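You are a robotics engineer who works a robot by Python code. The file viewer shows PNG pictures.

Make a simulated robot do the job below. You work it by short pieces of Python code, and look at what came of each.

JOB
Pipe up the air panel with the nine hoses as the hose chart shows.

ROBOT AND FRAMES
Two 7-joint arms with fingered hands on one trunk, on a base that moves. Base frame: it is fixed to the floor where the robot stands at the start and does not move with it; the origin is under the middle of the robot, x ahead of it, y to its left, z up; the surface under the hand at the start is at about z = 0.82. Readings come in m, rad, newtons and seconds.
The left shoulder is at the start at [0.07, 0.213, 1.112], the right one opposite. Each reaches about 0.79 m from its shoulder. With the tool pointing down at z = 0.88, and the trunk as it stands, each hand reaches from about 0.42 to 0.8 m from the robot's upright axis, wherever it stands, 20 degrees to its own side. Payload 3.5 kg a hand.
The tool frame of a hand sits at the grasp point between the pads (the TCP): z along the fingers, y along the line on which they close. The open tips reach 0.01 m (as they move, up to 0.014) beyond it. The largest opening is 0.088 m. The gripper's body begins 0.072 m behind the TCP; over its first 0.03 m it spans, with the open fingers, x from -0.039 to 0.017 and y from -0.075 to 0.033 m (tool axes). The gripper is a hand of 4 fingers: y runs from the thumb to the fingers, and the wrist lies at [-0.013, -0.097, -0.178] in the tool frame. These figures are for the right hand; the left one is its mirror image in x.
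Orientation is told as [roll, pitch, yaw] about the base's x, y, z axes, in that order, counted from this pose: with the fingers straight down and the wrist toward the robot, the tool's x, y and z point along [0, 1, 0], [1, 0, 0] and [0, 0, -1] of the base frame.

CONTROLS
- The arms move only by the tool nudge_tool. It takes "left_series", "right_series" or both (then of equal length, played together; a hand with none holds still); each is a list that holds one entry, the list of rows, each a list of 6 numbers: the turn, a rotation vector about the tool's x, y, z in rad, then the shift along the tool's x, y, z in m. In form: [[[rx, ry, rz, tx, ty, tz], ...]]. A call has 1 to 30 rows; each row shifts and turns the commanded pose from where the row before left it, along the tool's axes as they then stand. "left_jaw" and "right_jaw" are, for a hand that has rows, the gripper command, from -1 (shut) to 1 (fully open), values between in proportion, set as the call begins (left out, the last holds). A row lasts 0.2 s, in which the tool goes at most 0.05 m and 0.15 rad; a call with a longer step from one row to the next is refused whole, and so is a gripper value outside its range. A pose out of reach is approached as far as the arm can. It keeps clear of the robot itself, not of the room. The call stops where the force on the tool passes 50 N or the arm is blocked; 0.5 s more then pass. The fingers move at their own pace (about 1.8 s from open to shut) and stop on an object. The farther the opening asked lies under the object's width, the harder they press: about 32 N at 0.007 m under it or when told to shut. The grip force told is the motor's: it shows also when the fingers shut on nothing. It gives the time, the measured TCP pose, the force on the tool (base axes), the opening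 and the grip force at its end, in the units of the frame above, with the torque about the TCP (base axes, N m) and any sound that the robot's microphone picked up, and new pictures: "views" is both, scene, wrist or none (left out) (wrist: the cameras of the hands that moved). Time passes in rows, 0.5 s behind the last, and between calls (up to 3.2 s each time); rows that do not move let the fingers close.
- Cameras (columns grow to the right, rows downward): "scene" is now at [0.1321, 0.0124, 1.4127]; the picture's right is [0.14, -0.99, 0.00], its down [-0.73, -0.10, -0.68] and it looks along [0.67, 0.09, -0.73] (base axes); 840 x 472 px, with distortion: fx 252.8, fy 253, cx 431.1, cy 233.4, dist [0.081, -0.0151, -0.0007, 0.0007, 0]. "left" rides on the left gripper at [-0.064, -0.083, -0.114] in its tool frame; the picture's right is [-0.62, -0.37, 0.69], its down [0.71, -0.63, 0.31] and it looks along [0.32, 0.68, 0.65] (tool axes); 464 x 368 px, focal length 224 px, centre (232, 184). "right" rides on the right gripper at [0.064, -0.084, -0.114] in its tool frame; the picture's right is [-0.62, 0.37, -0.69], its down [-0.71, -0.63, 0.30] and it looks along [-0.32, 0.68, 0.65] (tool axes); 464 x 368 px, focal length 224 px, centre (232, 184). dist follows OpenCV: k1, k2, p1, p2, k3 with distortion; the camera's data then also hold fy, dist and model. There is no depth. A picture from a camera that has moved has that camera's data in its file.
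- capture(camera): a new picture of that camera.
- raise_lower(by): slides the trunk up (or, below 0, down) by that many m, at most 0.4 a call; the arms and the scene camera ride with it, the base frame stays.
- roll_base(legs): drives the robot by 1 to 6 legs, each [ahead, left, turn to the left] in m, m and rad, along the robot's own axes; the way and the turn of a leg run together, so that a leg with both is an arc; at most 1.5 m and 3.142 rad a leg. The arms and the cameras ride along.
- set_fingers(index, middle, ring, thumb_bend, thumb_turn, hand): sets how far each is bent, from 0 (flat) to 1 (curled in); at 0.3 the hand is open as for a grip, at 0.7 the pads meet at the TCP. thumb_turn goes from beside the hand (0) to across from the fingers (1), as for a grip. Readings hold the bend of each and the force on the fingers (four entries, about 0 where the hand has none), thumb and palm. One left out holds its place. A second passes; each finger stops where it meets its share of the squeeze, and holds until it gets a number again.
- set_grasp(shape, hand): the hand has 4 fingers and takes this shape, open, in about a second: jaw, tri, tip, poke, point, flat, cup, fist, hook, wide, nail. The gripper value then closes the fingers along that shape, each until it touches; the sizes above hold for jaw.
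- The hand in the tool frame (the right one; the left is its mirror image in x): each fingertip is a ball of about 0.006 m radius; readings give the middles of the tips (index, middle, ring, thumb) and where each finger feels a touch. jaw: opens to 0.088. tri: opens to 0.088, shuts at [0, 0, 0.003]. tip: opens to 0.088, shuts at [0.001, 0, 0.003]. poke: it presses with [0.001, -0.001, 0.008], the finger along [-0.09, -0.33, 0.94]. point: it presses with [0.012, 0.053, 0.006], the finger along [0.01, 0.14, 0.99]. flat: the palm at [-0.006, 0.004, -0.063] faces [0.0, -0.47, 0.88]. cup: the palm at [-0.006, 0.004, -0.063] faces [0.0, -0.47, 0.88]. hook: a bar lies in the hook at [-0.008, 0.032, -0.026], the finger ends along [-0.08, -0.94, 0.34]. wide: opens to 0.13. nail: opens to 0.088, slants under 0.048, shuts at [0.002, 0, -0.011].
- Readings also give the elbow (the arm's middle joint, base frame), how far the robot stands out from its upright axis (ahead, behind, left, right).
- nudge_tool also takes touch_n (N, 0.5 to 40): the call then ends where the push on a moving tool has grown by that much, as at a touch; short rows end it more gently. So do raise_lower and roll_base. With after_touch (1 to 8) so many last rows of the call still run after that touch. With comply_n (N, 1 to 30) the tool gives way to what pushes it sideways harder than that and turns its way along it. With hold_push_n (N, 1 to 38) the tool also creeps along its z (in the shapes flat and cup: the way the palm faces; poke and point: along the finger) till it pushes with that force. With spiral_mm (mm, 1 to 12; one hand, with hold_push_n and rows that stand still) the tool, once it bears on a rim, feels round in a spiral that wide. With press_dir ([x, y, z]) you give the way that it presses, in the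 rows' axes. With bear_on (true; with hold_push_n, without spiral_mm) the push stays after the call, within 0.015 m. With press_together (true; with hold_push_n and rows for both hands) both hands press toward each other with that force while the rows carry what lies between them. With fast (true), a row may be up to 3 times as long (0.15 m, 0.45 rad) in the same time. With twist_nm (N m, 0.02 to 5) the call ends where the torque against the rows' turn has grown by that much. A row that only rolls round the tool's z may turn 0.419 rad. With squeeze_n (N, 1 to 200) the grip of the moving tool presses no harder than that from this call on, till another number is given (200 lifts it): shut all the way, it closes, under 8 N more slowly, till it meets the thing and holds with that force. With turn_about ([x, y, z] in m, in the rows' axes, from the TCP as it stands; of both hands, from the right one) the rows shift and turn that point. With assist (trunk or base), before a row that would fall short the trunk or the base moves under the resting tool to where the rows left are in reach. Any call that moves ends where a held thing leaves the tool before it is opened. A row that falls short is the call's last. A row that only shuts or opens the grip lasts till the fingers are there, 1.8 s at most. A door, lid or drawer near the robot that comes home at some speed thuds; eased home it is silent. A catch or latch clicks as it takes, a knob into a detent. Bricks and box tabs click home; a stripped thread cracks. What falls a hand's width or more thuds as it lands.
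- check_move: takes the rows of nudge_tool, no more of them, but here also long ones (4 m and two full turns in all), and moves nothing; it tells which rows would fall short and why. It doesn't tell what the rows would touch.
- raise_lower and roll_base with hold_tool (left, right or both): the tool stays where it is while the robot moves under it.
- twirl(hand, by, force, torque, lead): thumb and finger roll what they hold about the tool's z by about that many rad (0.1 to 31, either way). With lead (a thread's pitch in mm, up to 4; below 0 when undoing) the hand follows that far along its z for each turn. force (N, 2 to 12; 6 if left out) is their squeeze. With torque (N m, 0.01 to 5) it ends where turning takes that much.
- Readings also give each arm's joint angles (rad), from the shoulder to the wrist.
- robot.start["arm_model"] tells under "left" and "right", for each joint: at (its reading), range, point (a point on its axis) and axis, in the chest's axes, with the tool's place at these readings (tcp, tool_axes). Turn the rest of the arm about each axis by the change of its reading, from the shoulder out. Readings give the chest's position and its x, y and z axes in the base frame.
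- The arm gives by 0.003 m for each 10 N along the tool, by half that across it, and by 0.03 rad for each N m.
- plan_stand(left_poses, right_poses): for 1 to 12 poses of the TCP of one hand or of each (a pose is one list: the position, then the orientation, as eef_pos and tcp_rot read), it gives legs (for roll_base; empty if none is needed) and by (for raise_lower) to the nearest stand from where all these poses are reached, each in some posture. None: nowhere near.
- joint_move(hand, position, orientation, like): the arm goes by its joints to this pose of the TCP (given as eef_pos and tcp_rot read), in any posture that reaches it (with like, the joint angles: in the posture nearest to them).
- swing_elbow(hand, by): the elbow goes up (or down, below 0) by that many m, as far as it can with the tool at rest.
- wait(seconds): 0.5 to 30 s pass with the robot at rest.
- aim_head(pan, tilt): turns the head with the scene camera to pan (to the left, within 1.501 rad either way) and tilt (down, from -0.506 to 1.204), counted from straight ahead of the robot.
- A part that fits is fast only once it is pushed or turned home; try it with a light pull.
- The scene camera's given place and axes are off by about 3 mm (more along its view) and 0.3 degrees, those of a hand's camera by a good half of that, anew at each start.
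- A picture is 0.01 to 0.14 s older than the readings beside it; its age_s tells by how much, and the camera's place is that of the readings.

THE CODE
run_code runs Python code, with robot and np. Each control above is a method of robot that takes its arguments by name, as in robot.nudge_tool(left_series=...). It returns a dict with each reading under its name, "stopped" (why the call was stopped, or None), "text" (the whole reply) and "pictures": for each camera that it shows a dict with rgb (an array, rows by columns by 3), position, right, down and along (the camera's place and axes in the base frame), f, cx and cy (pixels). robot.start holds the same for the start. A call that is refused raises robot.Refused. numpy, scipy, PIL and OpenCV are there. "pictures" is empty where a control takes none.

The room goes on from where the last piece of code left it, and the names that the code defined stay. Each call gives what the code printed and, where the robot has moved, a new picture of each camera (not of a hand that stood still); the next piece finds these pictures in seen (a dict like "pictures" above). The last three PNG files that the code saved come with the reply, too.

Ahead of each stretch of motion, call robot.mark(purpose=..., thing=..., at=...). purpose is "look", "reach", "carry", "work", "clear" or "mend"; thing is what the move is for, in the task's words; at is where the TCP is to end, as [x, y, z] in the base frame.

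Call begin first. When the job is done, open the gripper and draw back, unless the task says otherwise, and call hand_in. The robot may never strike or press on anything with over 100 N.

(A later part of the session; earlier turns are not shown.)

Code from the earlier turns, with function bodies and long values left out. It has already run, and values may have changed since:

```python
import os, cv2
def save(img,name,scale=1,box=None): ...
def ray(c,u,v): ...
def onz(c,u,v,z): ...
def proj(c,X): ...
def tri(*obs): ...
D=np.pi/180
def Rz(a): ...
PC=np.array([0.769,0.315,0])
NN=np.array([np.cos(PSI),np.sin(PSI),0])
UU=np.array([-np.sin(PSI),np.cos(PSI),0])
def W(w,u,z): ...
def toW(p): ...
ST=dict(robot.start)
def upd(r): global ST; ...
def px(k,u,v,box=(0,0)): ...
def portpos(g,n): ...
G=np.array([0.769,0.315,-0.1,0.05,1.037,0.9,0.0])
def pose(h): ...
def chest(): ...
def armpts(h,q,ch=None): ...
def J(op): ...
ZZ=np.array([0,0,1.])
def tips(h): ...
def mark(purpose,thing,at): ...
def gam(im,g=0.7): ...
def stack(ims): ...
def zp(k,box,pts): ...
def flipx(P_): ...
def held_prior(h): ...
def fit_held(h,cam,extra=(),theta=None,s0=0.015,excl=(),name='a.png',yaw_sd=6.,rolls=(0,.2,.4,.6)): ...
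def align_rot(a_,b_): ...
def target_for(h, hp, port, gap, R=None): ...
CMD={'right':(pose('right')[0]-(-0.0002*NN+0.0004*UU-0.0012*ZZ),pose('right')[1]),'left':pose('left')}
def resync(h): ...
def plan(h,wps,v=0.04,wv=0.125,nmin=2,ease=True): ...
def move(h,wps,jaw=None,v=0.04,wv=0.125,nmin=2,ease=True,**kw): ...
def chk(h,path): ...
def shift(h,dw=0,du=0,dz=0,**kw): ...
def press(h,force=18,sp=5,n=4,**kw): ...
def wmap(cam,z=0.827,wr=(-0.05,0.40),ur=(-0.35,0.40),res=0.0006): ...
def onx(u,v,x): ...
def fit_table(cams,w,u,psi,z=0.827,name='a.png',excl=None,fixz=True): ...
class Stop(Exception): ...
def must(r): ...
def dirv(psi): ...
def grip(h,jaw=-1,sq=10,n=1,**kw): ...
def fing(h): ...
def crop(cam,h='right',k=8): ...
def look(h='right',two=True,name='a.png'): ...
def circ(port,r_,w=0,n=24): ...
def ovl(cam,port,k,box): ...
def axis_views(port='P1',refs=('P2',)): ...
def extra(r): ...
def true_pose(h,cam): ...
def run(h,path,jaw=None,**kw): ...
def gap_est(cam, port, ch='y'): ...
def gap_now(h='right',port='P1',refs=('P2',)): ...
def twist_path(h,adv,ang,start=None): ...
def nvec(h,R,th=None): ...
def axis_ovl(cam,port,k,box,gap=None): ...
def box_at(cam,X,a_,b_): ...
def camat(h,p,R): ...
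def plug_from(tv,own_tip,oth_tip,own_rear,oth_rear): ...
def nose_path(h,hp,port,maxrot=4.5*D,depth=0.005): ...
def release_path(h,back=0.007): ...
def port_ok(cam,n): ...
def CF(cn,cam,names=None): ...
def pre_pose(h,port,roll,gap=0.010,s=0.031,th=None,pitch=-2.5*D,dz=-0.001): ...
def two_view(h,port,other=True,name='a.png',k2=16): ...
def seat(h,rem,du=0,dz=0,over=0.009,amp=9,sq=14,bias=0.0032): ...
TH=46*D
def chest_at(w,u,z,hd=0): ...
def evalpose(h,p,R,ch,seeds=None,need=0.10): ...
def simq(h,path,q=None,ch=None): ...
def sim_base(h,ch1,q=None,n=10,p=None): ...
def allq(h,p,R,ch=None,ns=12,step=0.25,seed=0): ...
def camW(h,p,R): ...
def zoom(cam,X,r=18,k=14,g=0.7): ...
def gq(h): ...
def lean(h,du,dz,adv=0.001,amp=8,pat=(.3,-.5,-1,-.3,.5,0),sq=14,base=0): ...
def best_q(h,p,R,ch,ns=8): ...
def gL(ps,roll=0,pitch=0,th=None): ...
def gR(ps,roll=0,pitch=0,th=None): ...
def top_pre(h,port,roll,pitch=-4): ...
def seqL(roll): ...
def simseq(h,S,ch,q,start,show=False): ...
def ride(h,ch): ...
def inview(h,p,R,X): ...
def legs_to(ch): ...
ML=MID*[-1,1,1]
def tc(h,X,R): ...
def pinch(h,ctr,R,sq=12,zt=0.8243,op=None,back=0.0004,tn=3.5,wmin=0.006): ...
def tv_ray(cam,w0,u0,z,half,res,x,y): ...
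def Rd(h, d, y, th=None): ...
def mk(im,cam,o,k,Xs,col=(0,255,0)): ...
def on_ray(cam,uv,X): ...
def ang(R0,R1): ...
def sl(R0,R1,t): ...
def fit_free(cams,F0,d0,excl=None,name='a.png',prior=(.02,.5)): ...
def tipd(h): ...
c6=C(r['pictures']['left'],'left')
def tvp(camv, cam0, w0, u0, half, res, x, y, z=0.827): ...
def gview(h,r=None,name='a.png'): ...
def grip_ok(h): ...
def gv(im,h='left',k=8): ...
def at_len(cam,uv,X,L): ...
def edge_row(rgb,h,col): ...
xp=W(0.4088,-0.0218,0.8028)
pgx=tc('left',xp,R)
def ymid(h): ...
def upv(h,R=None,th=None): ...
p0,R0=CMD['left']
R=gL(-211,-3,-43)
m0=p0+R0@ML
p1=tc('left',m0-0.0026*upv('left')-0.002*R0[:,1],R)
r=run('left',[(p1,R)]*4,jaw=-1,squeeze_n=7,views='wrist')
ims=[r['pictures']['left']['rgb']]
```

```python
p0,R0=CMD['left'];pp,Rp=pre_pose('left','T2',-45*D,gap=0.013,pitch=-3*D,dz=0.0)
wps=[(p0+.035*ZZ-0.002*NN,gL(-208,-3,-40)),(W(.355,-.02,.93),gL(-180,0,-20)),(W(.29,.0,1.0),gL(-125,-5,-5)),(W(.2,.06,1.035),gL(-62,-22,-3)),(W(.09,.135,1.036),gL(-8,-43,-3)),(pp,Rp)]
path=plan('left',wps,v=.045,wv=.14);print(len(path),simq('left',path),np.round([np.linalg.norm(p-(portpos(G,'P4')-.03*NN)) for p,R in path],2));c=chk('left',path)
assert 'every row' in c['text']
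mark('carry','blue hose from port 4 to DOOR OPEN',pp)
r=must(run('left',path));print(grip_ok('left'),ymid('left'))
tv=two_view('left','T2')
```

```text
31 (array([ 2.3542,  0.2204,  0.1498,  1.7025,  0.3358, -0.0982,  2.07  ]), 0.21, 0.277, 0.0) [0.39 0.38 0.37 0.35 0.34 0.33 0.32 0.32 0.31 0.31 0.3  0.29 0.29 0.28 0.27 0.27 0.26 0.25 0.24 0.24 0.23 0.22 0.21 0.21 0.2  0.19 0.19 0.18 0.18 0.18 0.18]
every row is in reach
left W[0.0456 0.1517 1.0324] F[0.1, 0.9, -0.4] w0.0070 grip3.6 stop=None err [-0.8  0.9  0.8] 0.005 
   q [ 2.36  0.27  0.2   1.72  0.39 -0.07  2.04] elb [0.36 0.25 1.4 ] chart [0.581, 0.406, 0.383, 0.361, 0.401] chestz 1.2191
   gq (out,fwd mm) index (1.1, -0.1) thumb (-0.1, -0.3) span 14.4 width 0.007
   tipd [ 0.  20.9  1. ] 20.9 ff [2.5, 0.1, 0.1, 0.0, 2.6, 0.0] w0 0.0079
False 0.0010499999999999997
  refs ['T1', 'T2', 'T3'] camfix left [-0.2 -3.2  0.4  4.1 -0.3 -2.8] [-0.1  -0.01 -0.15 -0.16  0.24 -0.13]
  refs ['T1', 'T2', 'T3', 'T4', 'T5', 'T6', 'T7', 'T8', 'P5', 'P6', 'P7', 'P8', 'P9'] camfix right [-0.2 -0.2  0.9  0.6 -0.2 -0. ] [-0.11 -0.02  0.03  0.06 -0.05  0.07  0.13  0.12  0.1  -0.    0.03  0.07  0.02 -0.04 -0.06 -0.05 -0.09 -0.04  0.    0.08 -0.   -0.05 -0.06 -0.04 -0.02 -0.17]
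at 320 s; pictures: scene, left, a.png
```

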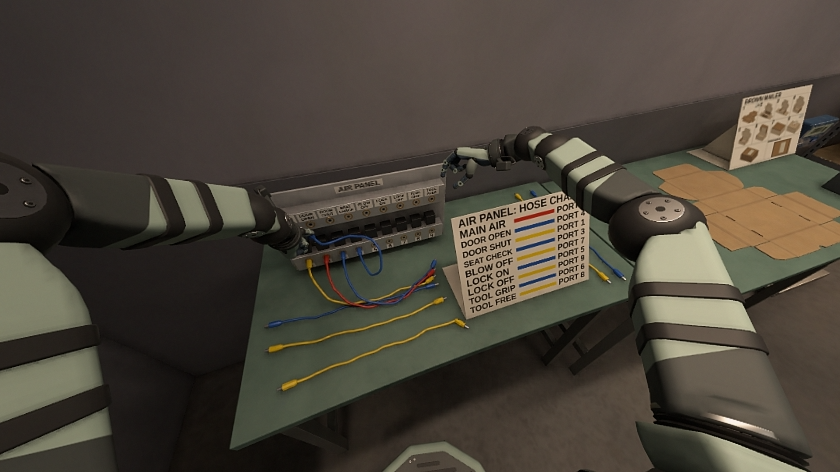

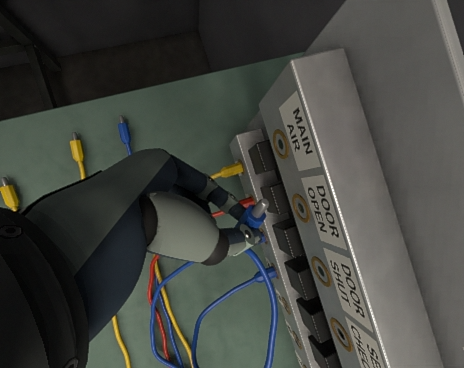

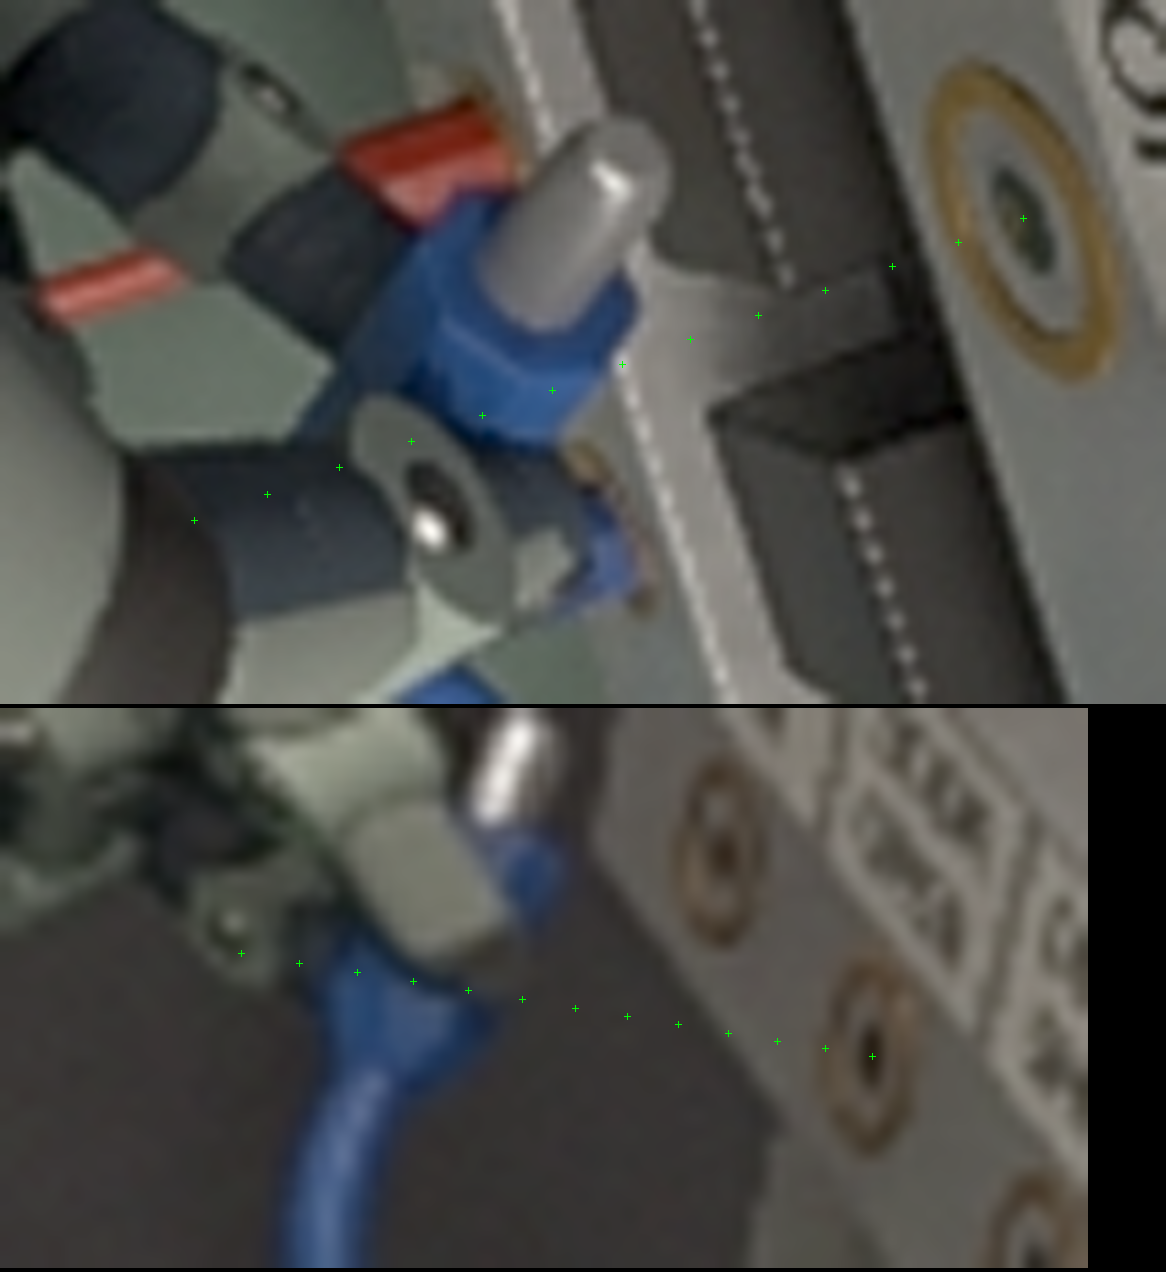

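```python
ps={c:robot.capture(camera=c)['pictures'][c] for c in ('scene','right','left')}
save(np.hstack([cv2.resize(gam(ps['scene']['rgb'][200:320,280:420]),None,fx=5,fy=5,interpolation=cv2.INTER_CUBIC),cv2.resize(gam(ps['right']['rgb'][60:300,0:240]),None,fx=2.5,fy=2.5,interpolation=cv2.INTER_CUBIC)]),'a.png')
X,e=tri((tv['own'],*px(11,628,145,tv['b1'][:2])),(tv['oth'],*px(tv['k2'],530,705-708,tv['b2'][:2])));m=toW(tips('left'))[[0,3]].mean(0);print(toW(X),e,m,(toW(X)-m),np.linalg.norm(toW(X)-m))
p0,R0=CMD['left'];m0=p0+R0@ML;dd=R0.T@(X-m0);print('tool',dd,'TH_eff',np.arctan2(-dd[0],dd[2])/D)
for th in (46,60):
  for ro in (-90,-110,-135):
    R=gL(0,ro,0,th);path=plan('left',[(tc('left',m0-0.02*NN,gL(0,(ro-45)/2,0,th)),gL(0,(ro-45)/2,0,th)),(tc('left',m0,R),R),(tc('left',m0+.03*NN,R),R)]);q,mm,c_,e=simq('left',path)
    print(th,ro,np.round(q,2),mm,e,np.round(toW(armpts('left',q)[2][3]),2),best_q('left',*path[-1],chest()))
print([l for l in ST['text'].split('\n') if 'allow' in l])
```

```text
[0.0331 0.1669 1.0549] [0.0002, 0.0002] [0.0428 0.1513 1.0304] [-0.0097  0.0156  0.0245] 0.03060591255743425
tool [-0.0277 -0.0048 -0.0147] TH_eff 118.00638184270318
46 -90 [ 2.13  0.76  0.31  1.57 -0.21 -0.12  1.98] 0.58 0.0 [0.35 0.37 1.31] (array([ 2.04,  0.14, -0.56,  1.45, -1.05,  0.21,  2.58]), 0.42, 0.469)
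46 -110 [ 1.89  0.88  0.45  1.46 -0.52 -0.2   2.06] 0.59 0.0 [0.35 0.4  1.26] (array([ 1.95,  0.59, -0.05,  1.38, -0.96, -0.01,  2.37]), 0.51, 0.493)
46 -135 [ 1.46  0.87  0.73  1.21 -0.95 -0.27  2.31] 0.51 0.0 [0.35 0.39 1.18] (array([ 1.5 ,  0.83,  0.61,  1.18, -1.03, -0.22,  2.37]), 0.43, 0.501)
60 -90 [ 2.02  0.79  0.38  1.36 -0.28 -0.46  1.84] 0.59 0.0 [0.35 0.38 1.29] (array([ 1.99,  0.39, -0.32,  1.21, -1.04, -0.18,  2.38]), 0.43, 0.5)
60 -110 [ 1.7   0.88  0.62  1.19 -0.62 -0.55  1.98] 0.59 0.0 [0.35 0.39 1.22] (array([ 1.75,  0.73,  0.26,  1.09, -0.97, -0.4 ,  2.25]), 0.5, 0.522)
60 -135 [ 1.14  0.75  1.14  0.75 -1.07 -0.7   2.34] 0.39 0.0 [0.35 0.36 1.11] (array([ 1.12,  0.8 ,  1.26,  0.84, -0.93, -0.75,  2.21]), 0.53, 0.526)
["left joints allow a turn about the tool's z of: [3.316, -2.269]"]
at 320 s; pictures: a.png
```

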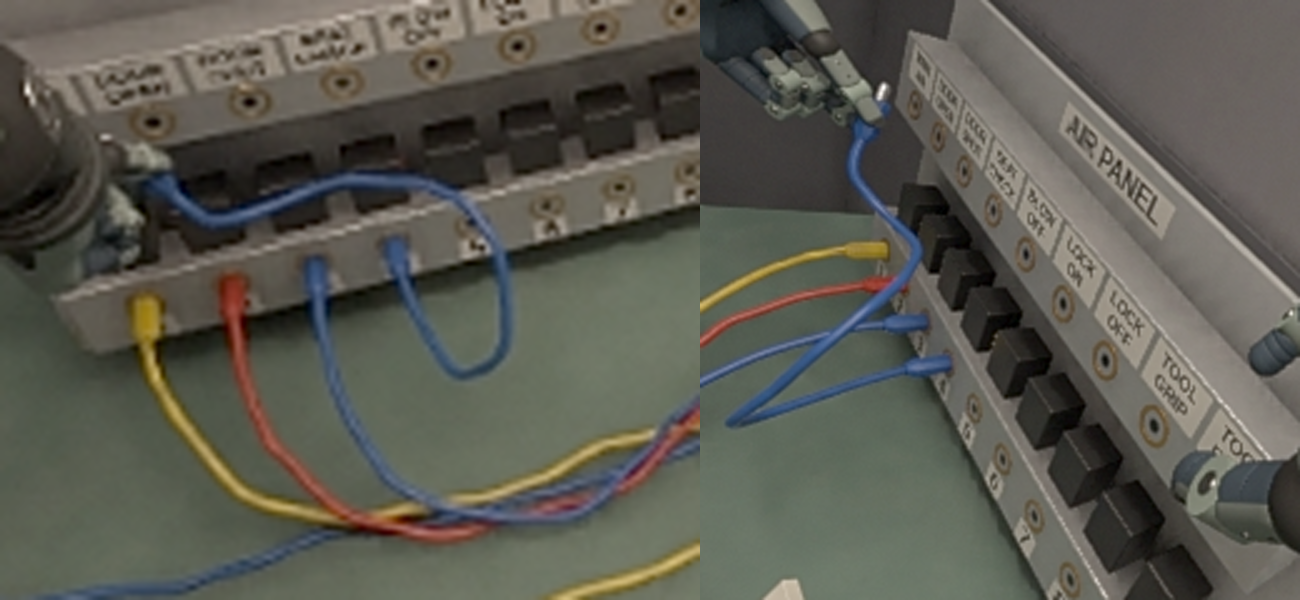

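```python
Rm=gL(0,-88,0,40);R=gL(0,-130,0,40);pc_=portpos(G,'T2')-0.05*NN
path=plan('left',[(tc('left',pc_-0.02*NN,Rm),Rm),(tc('left',pc_,R),R)],wv=.13);c=chk('left',path);assert 'every row' in c['text']
r=must(run('left',path));print(grip_ok('left'),ymid('left'))
tv=two_view('left','T2')
```

```text
every row is in reach
left W[0.0532 0.1519 1.0266] F[-0.2, -0.5, -0.6] w0.0066 grip2.8 stop=None err [ 0.8  1.2 -0.2] 0.004 
   q [ 1.72  0.97  0.51  1.59 -0.82 -0.08  2.14] elb [0.37 0.42 1.22] chart [0.617, 0.548, 0.492, 0.367, 0.504] chestz 1.2192
   gq (out,fwd mm) index (0.3, -1.6) thumb (-0.6, 0.8) span 15.3 width 0.0066
   tipd [-1.1 20.7  0.5] 20.7 ff [3.0, 0.0, 0.0, 0.0, 2.8, 0.0] w0 0.0076
False 0.00115
  refs ['T1', 'T2', 'P5', 'P6', 'P8'] camfix left [ 0.6 -2.9 -1.3  0.5 -2.1 -4. ] [ 0.25 -0.2  -0.09 -0.09 -0.13 -0.15 -0.35  0.15  0.12  0.26]
  refs ['T1', 'T2', 'T3', 'T4', 'T5', 'T6', 'T7', 'T8', 'P5', 'P6', 'P7', 'P8', 'P9'] camfix right [-0.5  0.2  0.8  0.1 -0.1  0.3] [-0.14 -0.04  0.07  0.03  0.07  0.09  0.03  0.02  0.05  0.06  0.03  0.07 -0.    0.05 -0.12  0.01 -0.01 -0.07  0.08  0.12  0.02 -0.04 -0.1  -0.08 -0.05 -0.17]
at 323 s; pictures: scene, left, a.png
```

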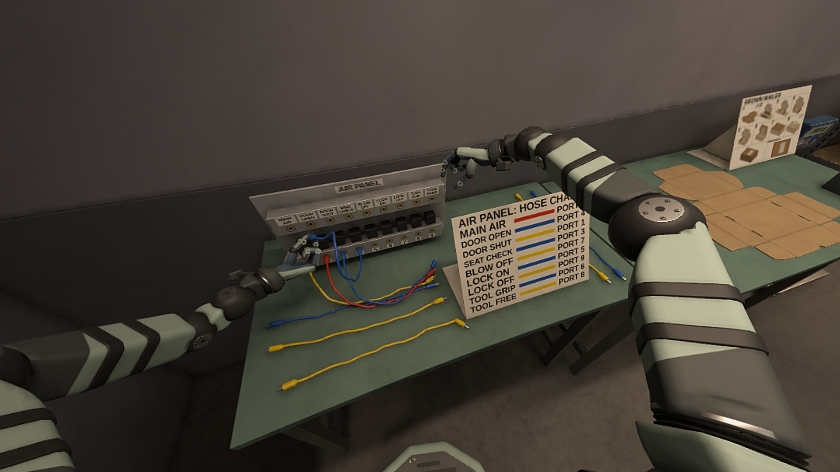

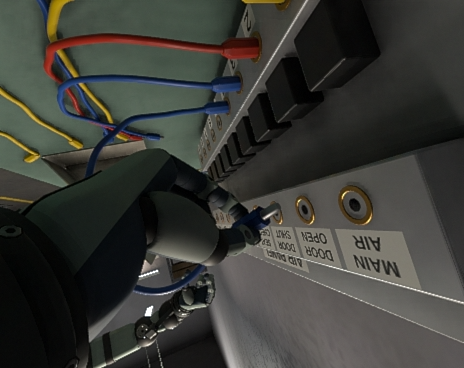

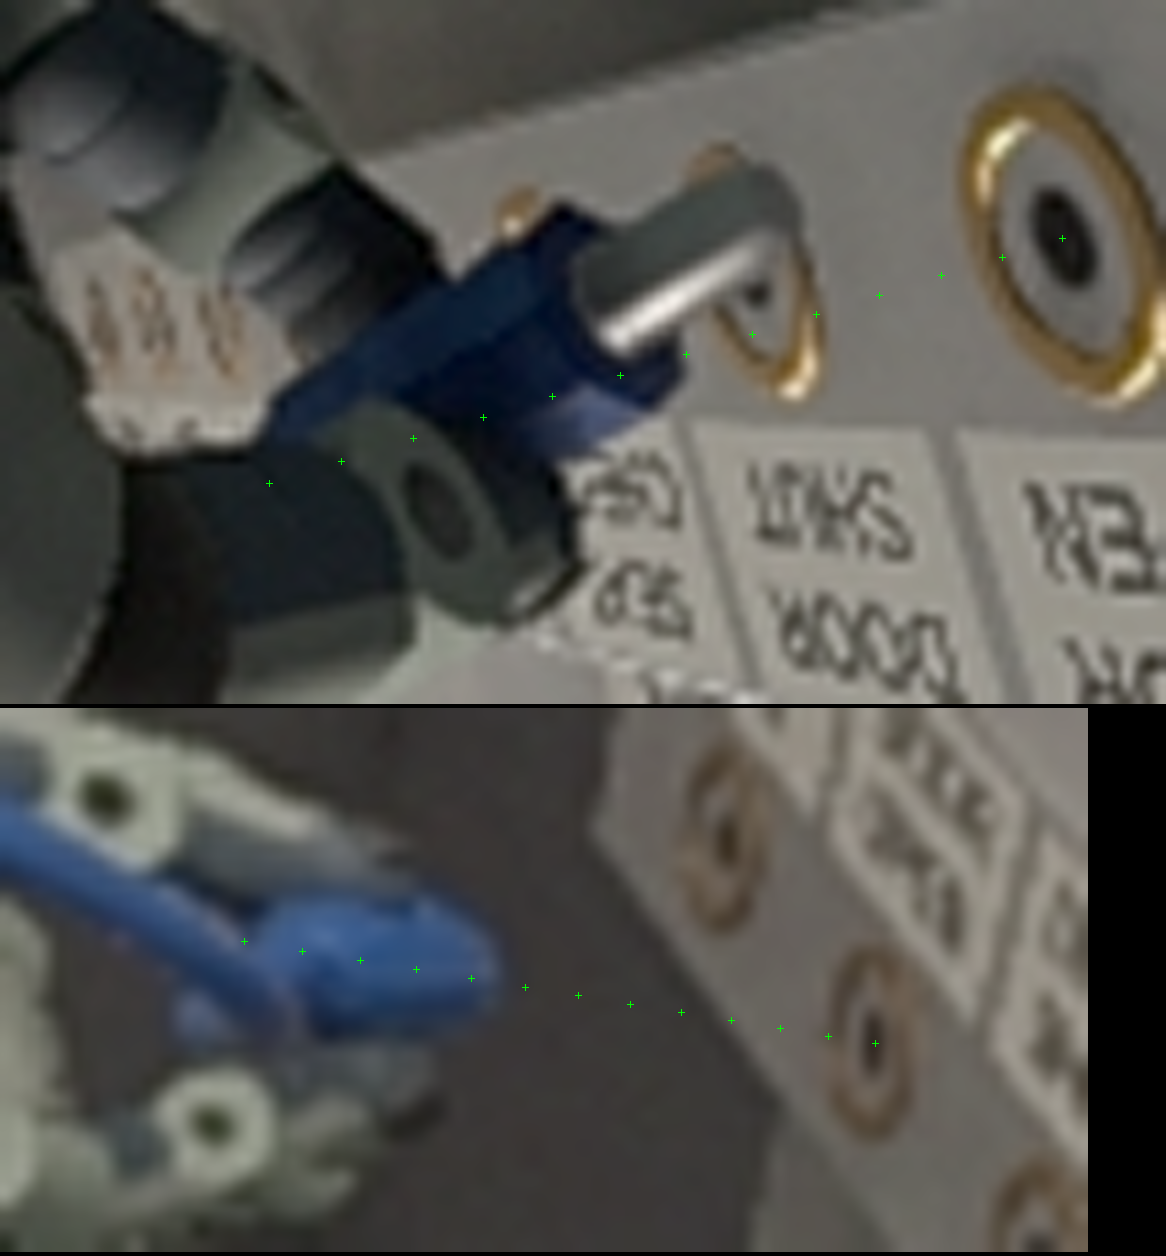

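```python
def inhand(h,cam,uv,y=None):
    p,R=true_pose(h,cam);d=ray(cam,*uv);d=d[1] if isinstance(d,tuple) else d;o=R.T@(cam['position']-p);dl=R.T@d;y=ymid(h) if y is None else y
    X=o+dl*(y-o[1])/dl[1];return X,p+R@X
for uv in ((775,190),(620,295)):
    Xl,Xw=inhand('left',tv['own'],px(11,*uv,tv['b1'][:2]));v=Xl-held_prior('left');print(np.round(Xl,4),toW(Xw),'len %.4f TH %.0f'%(np.linalg.norm(v),np.arctan2(-v[0],v[2])/D),(proj(tv['oth'],np.array([Xw]))[0]-tv['b2'][:2])*tv['k2']+[0,708])
ps={c:robot.capture(camera=c)['pictures'][c] for c in ('scene','right')}
save(np.hstack([cv2.resize(gam(ps['scene']['rgb'][200:320,270:410]),None,fx=5,fy=5,interpolation=cv2.INTER_CUBIC),cv2.resize(gam(ps['right']['rgb'][60:300,0:240]),None,fx=2.5,fy=2.5,interpolation=cv2.INTER_CUBIC)]),'a.png')
```

```text
[-0.0227  0.0011  0.018 ] [0.024  0.1573 1.0193] len 0.0266 TH 57 [ 595.8831 1038.9798]
[-0.0112  0.0011  0.014 ] [0.0346 0.1526 1.0233] len 0.0151 TH 46 [ 506.795 1010.774]
at 323 s; pictures: a.png
```

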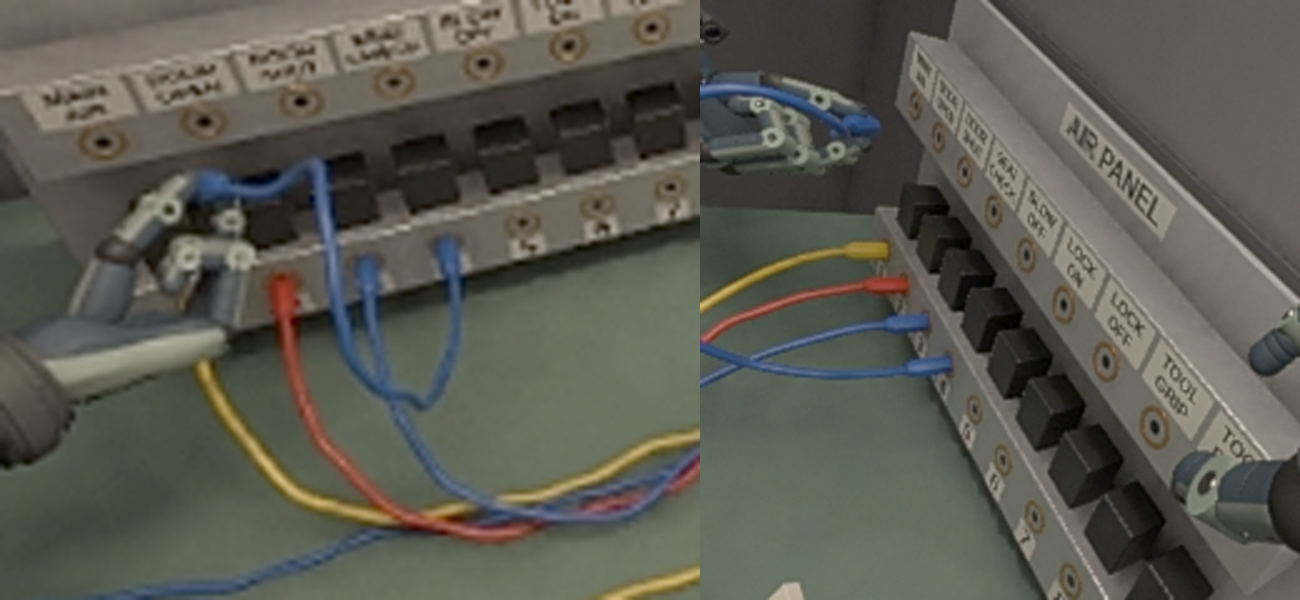

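```python
cam=tv['own'];p,R=true_pose('left',cam);mid=p+R@held_prior('left');print('mid',toW(mid))
for uv in ((778,188),(620,295)):
    d=ray(cam,*px(11,*uv,tv['b1'][:2]));d=d[1] if isinstance(d,tuple) else d;d=d/np.linalg.norm(d)
    for s in np.arange(0.13,0.165,0.005):
        X=cam['position']+s*d;print(uv,round(s,3),toW(X),'len %.4f'%np.linalg.norm(X-mid),np.round(R.T@(X-mid),4),np.round((proj(tv['oth'],np.array([X]))[0]-tv['b2'][:2])*tv['k2']+[0,708]))
cs=CF('scene',ps['scene']);a,oa=zoom(cs,mid,18,20,0.6);save(mk(a,cs,oa,20,[mid]),'a.png')
```

```text
mid [0.0495 0.1515 1.0243]
(778, 188) 0.13 [0.0392 0.188  1.0177] len 0.0384 [-0.0312 -0.0184 -0.0128] [350. 895.]
(778, 188) 0.135 [0.037  0.1835 1.0179] len 0.0349 [-0.0299 -0.0157 -0.0088] [386. 916.]
(778, 188) 0.14 [0.0347 0.179  1.0181] len 0.0318 [-0.0286 -0.013  -0.0048] [422. 937.]
(778, 188) 0.145 [0.0325 0.1746 1.0184] len 0.0293 [-0.0274 -0.0103 -0.0008] [458. 958.]
(778, 188) 0.15 [0.0302 0.1701 1.0186] len 0.0274 [-0.0261 -0.0077  0.0032] [495. 979.]
(778, 188) 0.155 [0.028  0.1657 1.0188] len 0.0263 [-0.0248 -0.005   0.0073] [ 531. 1000.]
(778, 188) 0.16 [0.0257 0.1612 1.019 ] len 0.0262 [-0.0236 -0.0023  0.0113] [ 567. 1022.]
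(778, 188) 0.165 [0.0235 0.1567 1.0193] len 0.0270 [-0.0223  0.0004  0.0153] [ 603. 1043.]
(620, 295) 0.13 [0.0477 0.1842 1.0209] len 0.0329 [-0.022  -0.0185 -0.0162] [273. 869.]
(620, 295) 0.135 [0.0458 0.1796 1.0212] len 0.0285 [-0.0203 -0.0158 -0.0123] [307. 889.]
(620, 295) 0.14 [0.0439 0.175  1.0216] len 0.0243 [-0.0187 -0.0131 -0.0084] [341. 910.]
(620, 295) 0.145 [0.042  0.1704 1.0219] len 0.0205 [-0.0171 -0.0104 -0.0045] [374. 931.]
(620, 295) 0.15 [0.0401 0.1658 1.0223] len 0.0173 [-0.0155 -0.0077 -0.0006] [409. 951.]
(620, 295) 0.155 [0.0381 0.1612 1.0226] len 0.0151 [-0.0138 -0.005   0.0033] [443. 972.]
(620, 295) 0.16 [0.0362 0.1566 1.023 ] len 0.0143 [-0.0122 -0.0023  0.0071] [477. 993.]
(620, 295) 0.165 [0.0343 0.152  1.0233] len 0.0153 [-0.0106  0.0004  0.011 ] [ 511. 1014.]
  refs ['T1', 'T2', 'T3', 'T4', 'T5', 'T6', 'T7', 'T8', 'T9', 'P5', 'P6', 'P7', 'P8', 'P9'] camfix scene [ 0.   0.1 -0.  -0.7  0.2 -0.3] [-0.02 -0.05  0.    0.03  0.01  0.09  0.   -0.02 -0.04 -0.03  0.02 -0.08 -0.01 -0.08 -0.01  0.03 -0.02 -0.03  0.05  0.09  0.06 -0.   -0.01  0.01  0.09 -0.
 -0.11  0.1 ]
at 323 s; pictures: a.png
```

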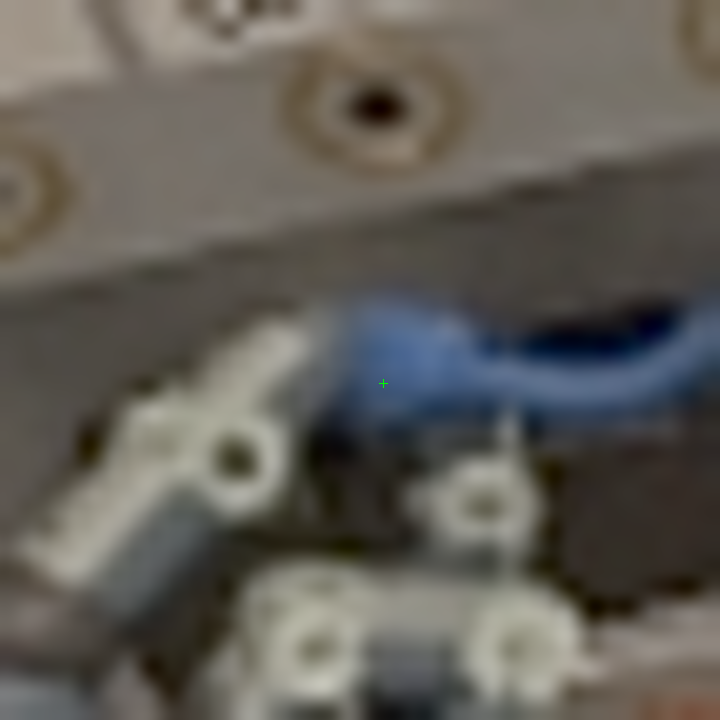

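```python
p0,R0=CMD['left'];m0=p0+R0@ML;tipw=W(0.0325,0.174,1.0184);v0=tipw-mid
Q=Rz(-24*D);R=Q@R0;v1=Rz(-17*D)@v0
m1=portpos(G,'T2')-0.011*NN-v1+(m0-mid);p1=tc('left',m1,R);print(toW(m1))
HF=np.array([[x,y,z] for x in (-.02,0.0) for y,z in ((-.055,-.05),(-.05,-.03),(-.075,-.075),(-.075,-.1),(.035,-.05),(.03,-.02),(-.025,-.005))]+[[-.064,-.083,-.114]])
print(np.round(toW(p1+HF@R.T),3))
path=plan('left',[(p1,R)],v=0.012,wv=.1);print(simq('left',path))
r=must(run('left',path,touch_n=4));print(grip_ok('left'),ymid('left'))
tv=two_view('left','T2')
```

```text
[0.0345 0.1322 1.0385]
[[0.03  0.21  1.048]
 [0.022 0.192 1.053]
 [0.038 0.24  1.053]
 [0.05  0.26  1.043]
 [0.054 0.157 0.979]
 [0.038 0.137 0.996]
 [0.016 0.158 1.044]
 [0.047 0.204 1.058]
 [0.038 0.186 1.063]
 [0.054 0.235 1.063]
 [0.067 0.254 1.053]
 [0.071 0.151 0.989]
 [0.054 0.131 1.006]
 [0.032 0.152 1.054]
 [0.019 0.287 1.022]]
(array([ 1.4488,  0.8127,  0.7708,  0.9565, -1.0053, -0.7334,  2.4944]), 0.46, 0.495, 0.0)
left W[0.0348 0.1344 1.0377] F[0.8, -0.1, 0.4] w0.0066 grip3.2 stop=None err [-1.6  0.5  0.9] 0.002 
   q [ 1.47  0.83  0.76  0.99 -1.   -0.73  2.48] elb [0.34 0.38 1.18] chart [0.598, 0.564, 0.524, 0.355, 0.508] chestz 1.2192
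   gq (out,fwd mm) index (0.1, -2.0) thumb (-0.3, 1.3) span 15.0 width 0.0066
   tipd [-1.1 20.7  0.5] 20.7 ff [3.1, 0.0, 0.1, 0.0, 2.9, 0.0] w0 0.0076
False 0.00115
  refs [] 
  refs ['T1', 'T2', 'T3', 'T4', 'T5', 'T6', 'T7', 'T8', 'P5', 'P6', 'P7', 'P8', 'P9'] camfix right [-0.5  0.2  0.8  0.1 -0.2  0.4] [-0.13 -0.02  0.08  0.01  0.04  0.1   0.04  0.02  0.04  0.03  0.04  0.12 -0.01  0.02 -0.11  0.01 -0.05 -0.06  0.1   0.08  0.03 -0.04 -0.07 -0.07 -0.08 -0.17]
at 325 s; pictures: scene, left, a.png
```

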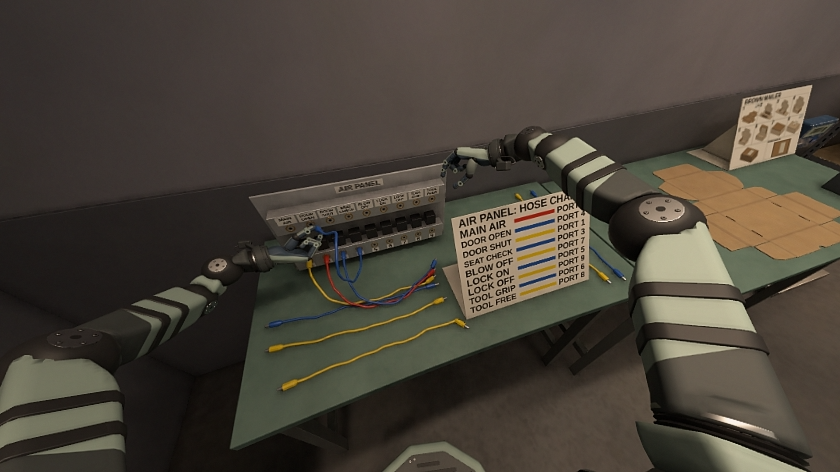

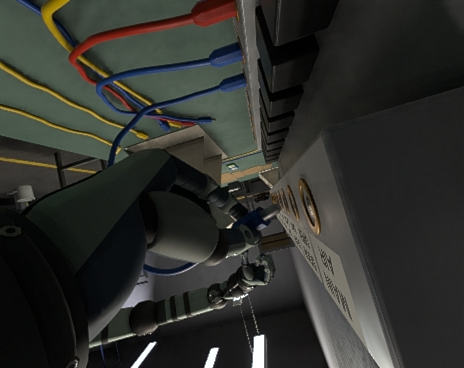

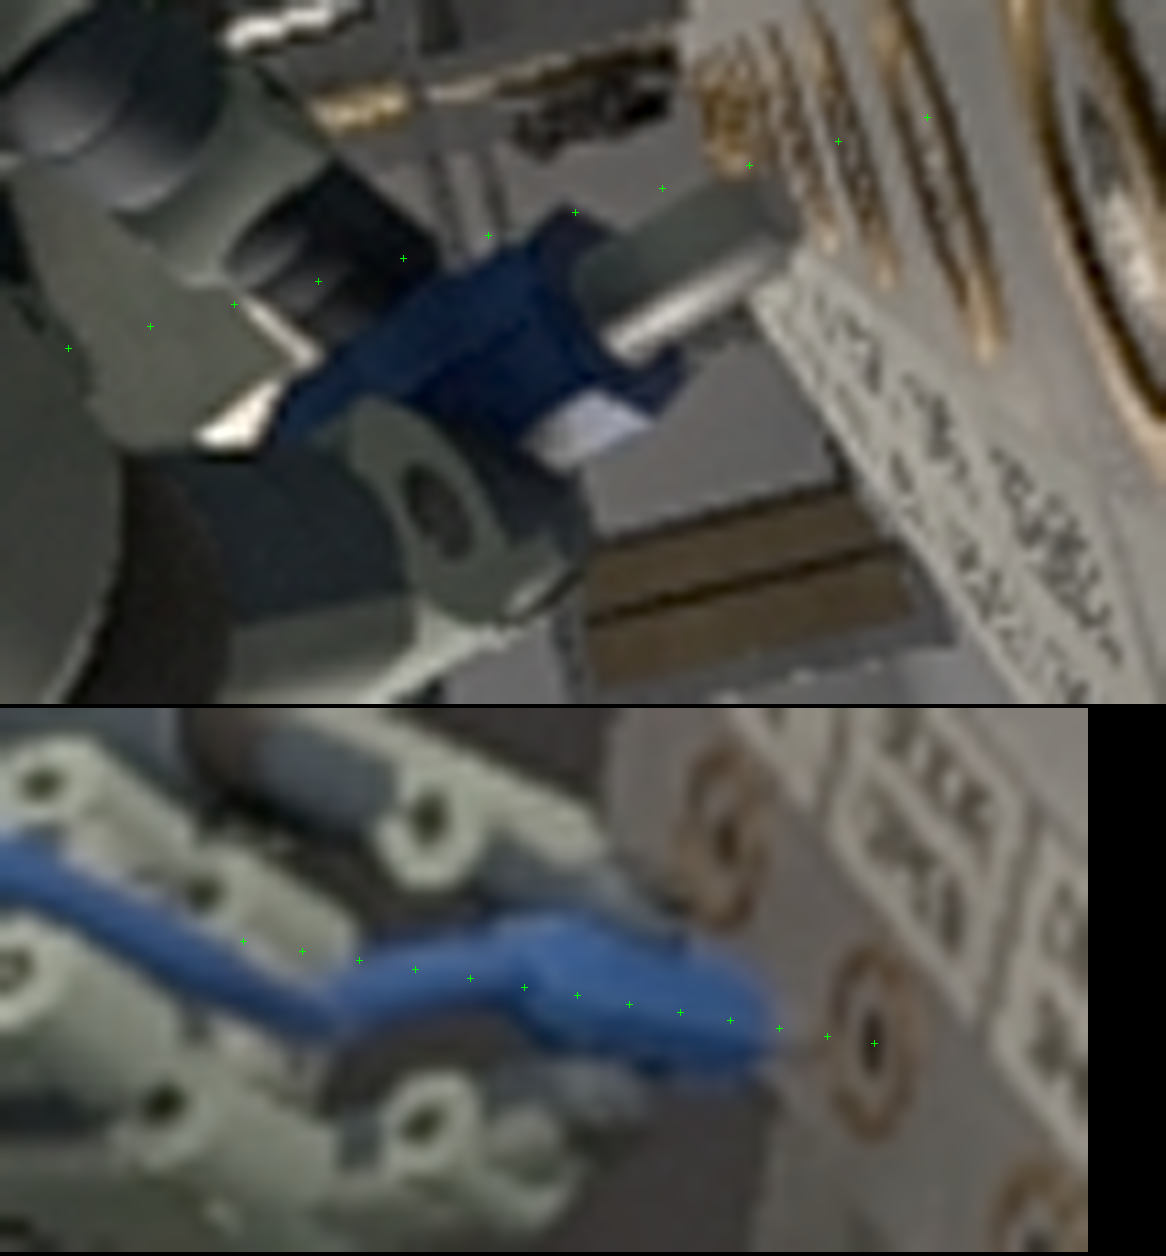

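```python
cam=tv['own'];print(toW(cam['position']))
# align the own camera on the port rings seen in this picture
save(stack([axis_ovl(cam,'T1',6,(240,150,360,260)),axis_ovl(cam,'T3',6,(240,150,360,260))]),'b.png')
Pp=[]
for a_,b_ in (((783,198),(828,1036)),((620,298),(735,1017))):
    X,e=tri((tv['own'],*px(11,*a_,tv['b1'][:2])),(tv['oth'],*px(tv['k2'],b_[0],b_[1]-708,tv['b2'][:2])));Pp.append(X);print(toW(X),e)
p,R=true_pose('left',cam);mid=p+R@held_prior('left');print('mid',toW(mid),'tip tool',R.T@(Pp[0]-mid),np.linalg.norm(Pp[0]-mid),'NN tool',R.T@NN)
cs=CF('scene',robot.capture(camera='scene')['pictures']['scene']);a,oa=zoom(cs,mid,18,20,0.6);save(mk(a,cs,oa,20,[mid,Pp[0],Pp[1],portpos(G,'T2')]),'a.png')
```

```text
[0.0163 0.2895 1.0236]
[0.0081 0.1429 1.0314] [0.0004, 0.0004]
[0.0192 0.1381 1.0345] [0.0001, 0.0001]
mid [0.033  0.1312 1.038 ] tip tool [-0.0271 -0.0084  0.0008] 0.028345313004061443 NN tool [-0.8252 -0.2612  0.5008]
  refs ['T1', 'T3', 'T4', 'T5', 'T6', 'T7', 'T8', 'T9', 'P5', 'P6', 'P7', 'P8', 'P9'] camfix scene [ 0.   0.1 -0.  -0.8  0.2 -0.2] [-0.02 -0.07  0.01  0.11  0.03 -0.   -0.05 -0.02 -0.   -0.07 -0.02 -0.08 -0.    0.03 -0.03 -0.01  0.05  0.11  0.09 -0.04 -0.03  0.03  0.1  -0.01 -0.11  0.08]
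at 325 s; pictures: b.png, a.png
```

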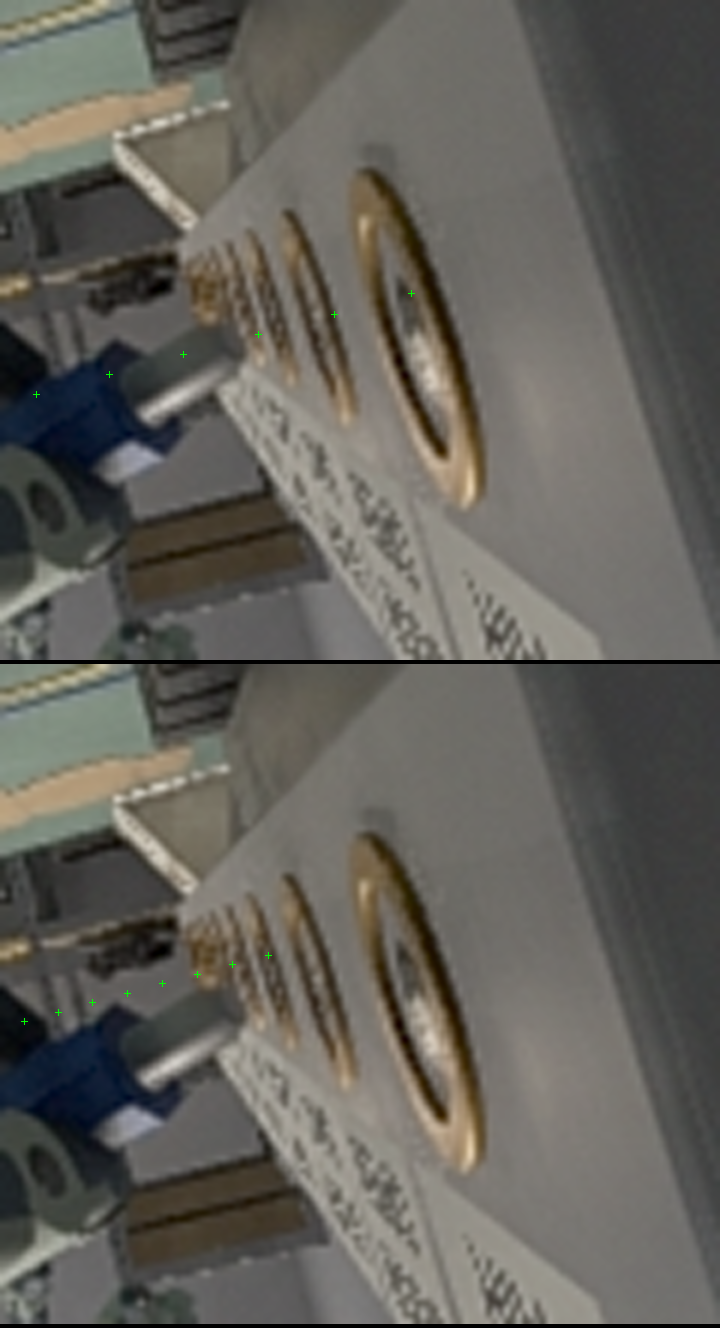

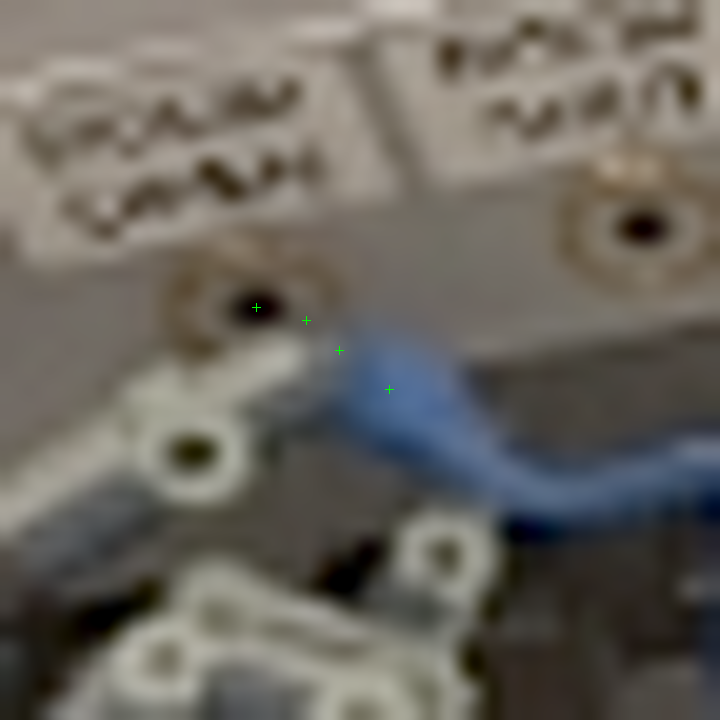

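```python
def shiftcam(cam,dv): c=dict(cam);c['position']=cam['position']+dv;return c
cam2=shiftcam(tv['own'],-0.0028*ZZ)
print(np.round((proj(cam2,np.array([portpos(G,n)-0.0005*NN for n in ('T1','T2','T3')]))-[240,150]+.5)*6))
Pp=[]
for a_,b_ in (((783,198),(828,1036)),((620,298),(735,1017))):
    X,e=tri((cam2,*px(11,*a_,tv['b1'][:2])),(tv['oth'],*px(tv['k2'],b_[0],b_[1]-708,tv['b2'][:2])));Pp.append(X);print(toW(X),e)
p,R=pose('left');p=p-0.0028*ZZ;mid=p+R@held_prior('left');print('mid',toW(mid),'tip tool',R.T@(Pp[0]-mid),np.linalg.norm(Pp[0]-mid))
rear=onz(cs,*px(20,468,468,oa),1.039);print('rear',toW(rear))
X,e=tri((cs,*px(20,462,462,oa)),(tv['oth'],*px(tv['k2'],520,960-708,tv['b2'][:2])));print('rear',toW(X),e,toW(PC+(Pp[0]-X)),np.linalg.norm(Pp[0]-X));rear=X
try:
    F,M=fit_free([tv['oth'],cs],Pp[1],(Pp[0]-rear)/np.linalg.norm(Pp[0]-rear),prior=(.003,.2))
except Exception as e: print(e)
```

```text
[[417. 338.]
 [317. 320.]
 [271. 312.]]
[0.0075 0.1458 1.0292] [0.0015, 0.0015]
[0.0184 0.1418 1.0321] [0.0009, 0.0009]
mid [0.033  0.1312 1.0352] tip tool [-0.028  -0.0107 -0.0009] 0.02998062072337669
rear [0.0525 0.122  1.039 ]
rear [0.0472 0.1235 1.0406] [0.0038, 0.0038] [-0.0397  0.0224 -0.0113] 0.046949362293636
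  F [0.0217 0.1416 1.0318] d [-0.756   0.564  -0.3322] roll 39 cost 41.1
  F [0.0216 0.1417 1.0316] d [-0.7589  0.56   -0.3324] roll 38 cost 41.1
  F [0.0216 0.1417 1.0318] d [-0.754   0.5644 -0.3361] roll 40 cost 41.2
at 325 s; pictures: a.png
```

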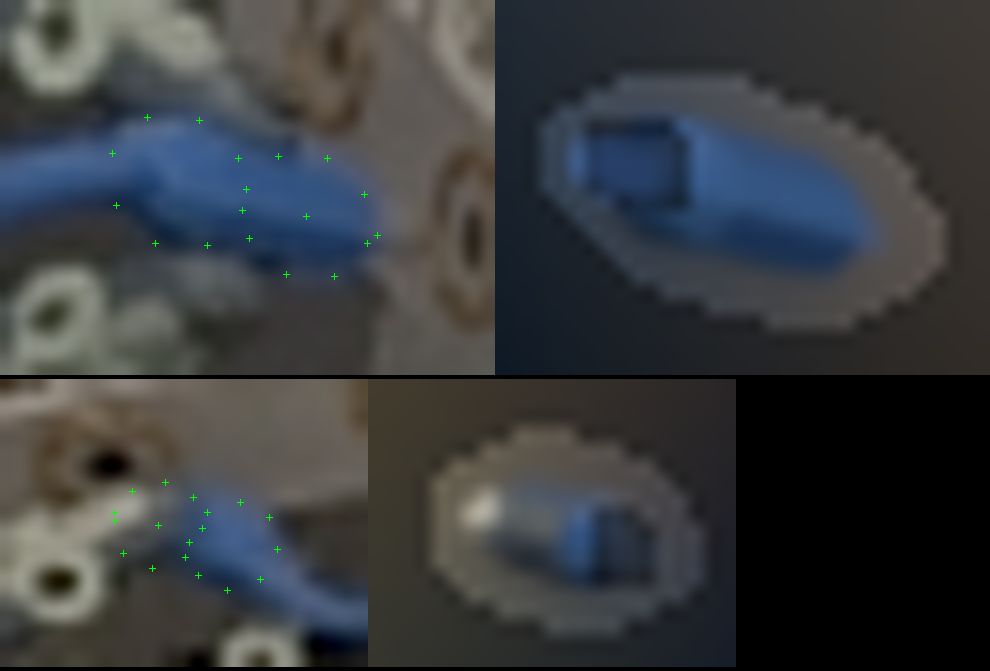

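```python
p0,R0=CMD['left'];lat=0.0033*UU-0.0014*ZZ
path=[(p0+lat*k+a*NN,R0) for k,a in ((.5,.002),(1,.0045),(1,.007),(1,.009),(1,.011),(1.1,.0125))]
mark('work','blue hose into DOOR OPEN',portpos(G,'T2')-0.016*NN)
r=run('left',path,touch_n=3.2);print(grip_ok('left'),ymid('left'))
tv=two_view('left','T2');save(axis_ovl(shiftcam(tv['own'],-0.0028*ZZ),'T2',10,(225,170,325,250)),'b.png')
```

```text
left W[0.0233 0.1382 1.0366] F[-1.2, -0.4, -0.1] w0.0065 grip2.8 stop=None err [-0.2  0.6  1.1] 0.005 
   q [ 1.39  0.79  0.86  0.86 -0.99 -0.8   2.52] elb [0.34 0.37 1.16] chart [0.591, 0.564, 0.528, 0.362, 0.514] chestz 1.2193
   gq: no touch
   tipd [-1.1 11.3 -0.5] 11.4 ff [0.2, 0.0, 0.1, 0.0, 0.5, 0.1] w0 0.0066
False 0.00065
  refs [] 
  refs ['T3', 'T4', 'T5', 'T6', 'T7', 'T8', 'P5', 'P6', 'P7', 'P8', 'P9'] camfix right [-0.6  0.1  0.8 -0.1  0.1  0.4] [ 0.1   0.13 -0.05 -0.    0.02 -0.01  0.03  0.03 -0.    0.07 -0.12  0.01  0.05  0.01  0.02  0.15  0.02 -0.08 -0.11 -0.1  -0.03 -0.16]
at 327 s; pictures: scene, left, a.png, b.png
```

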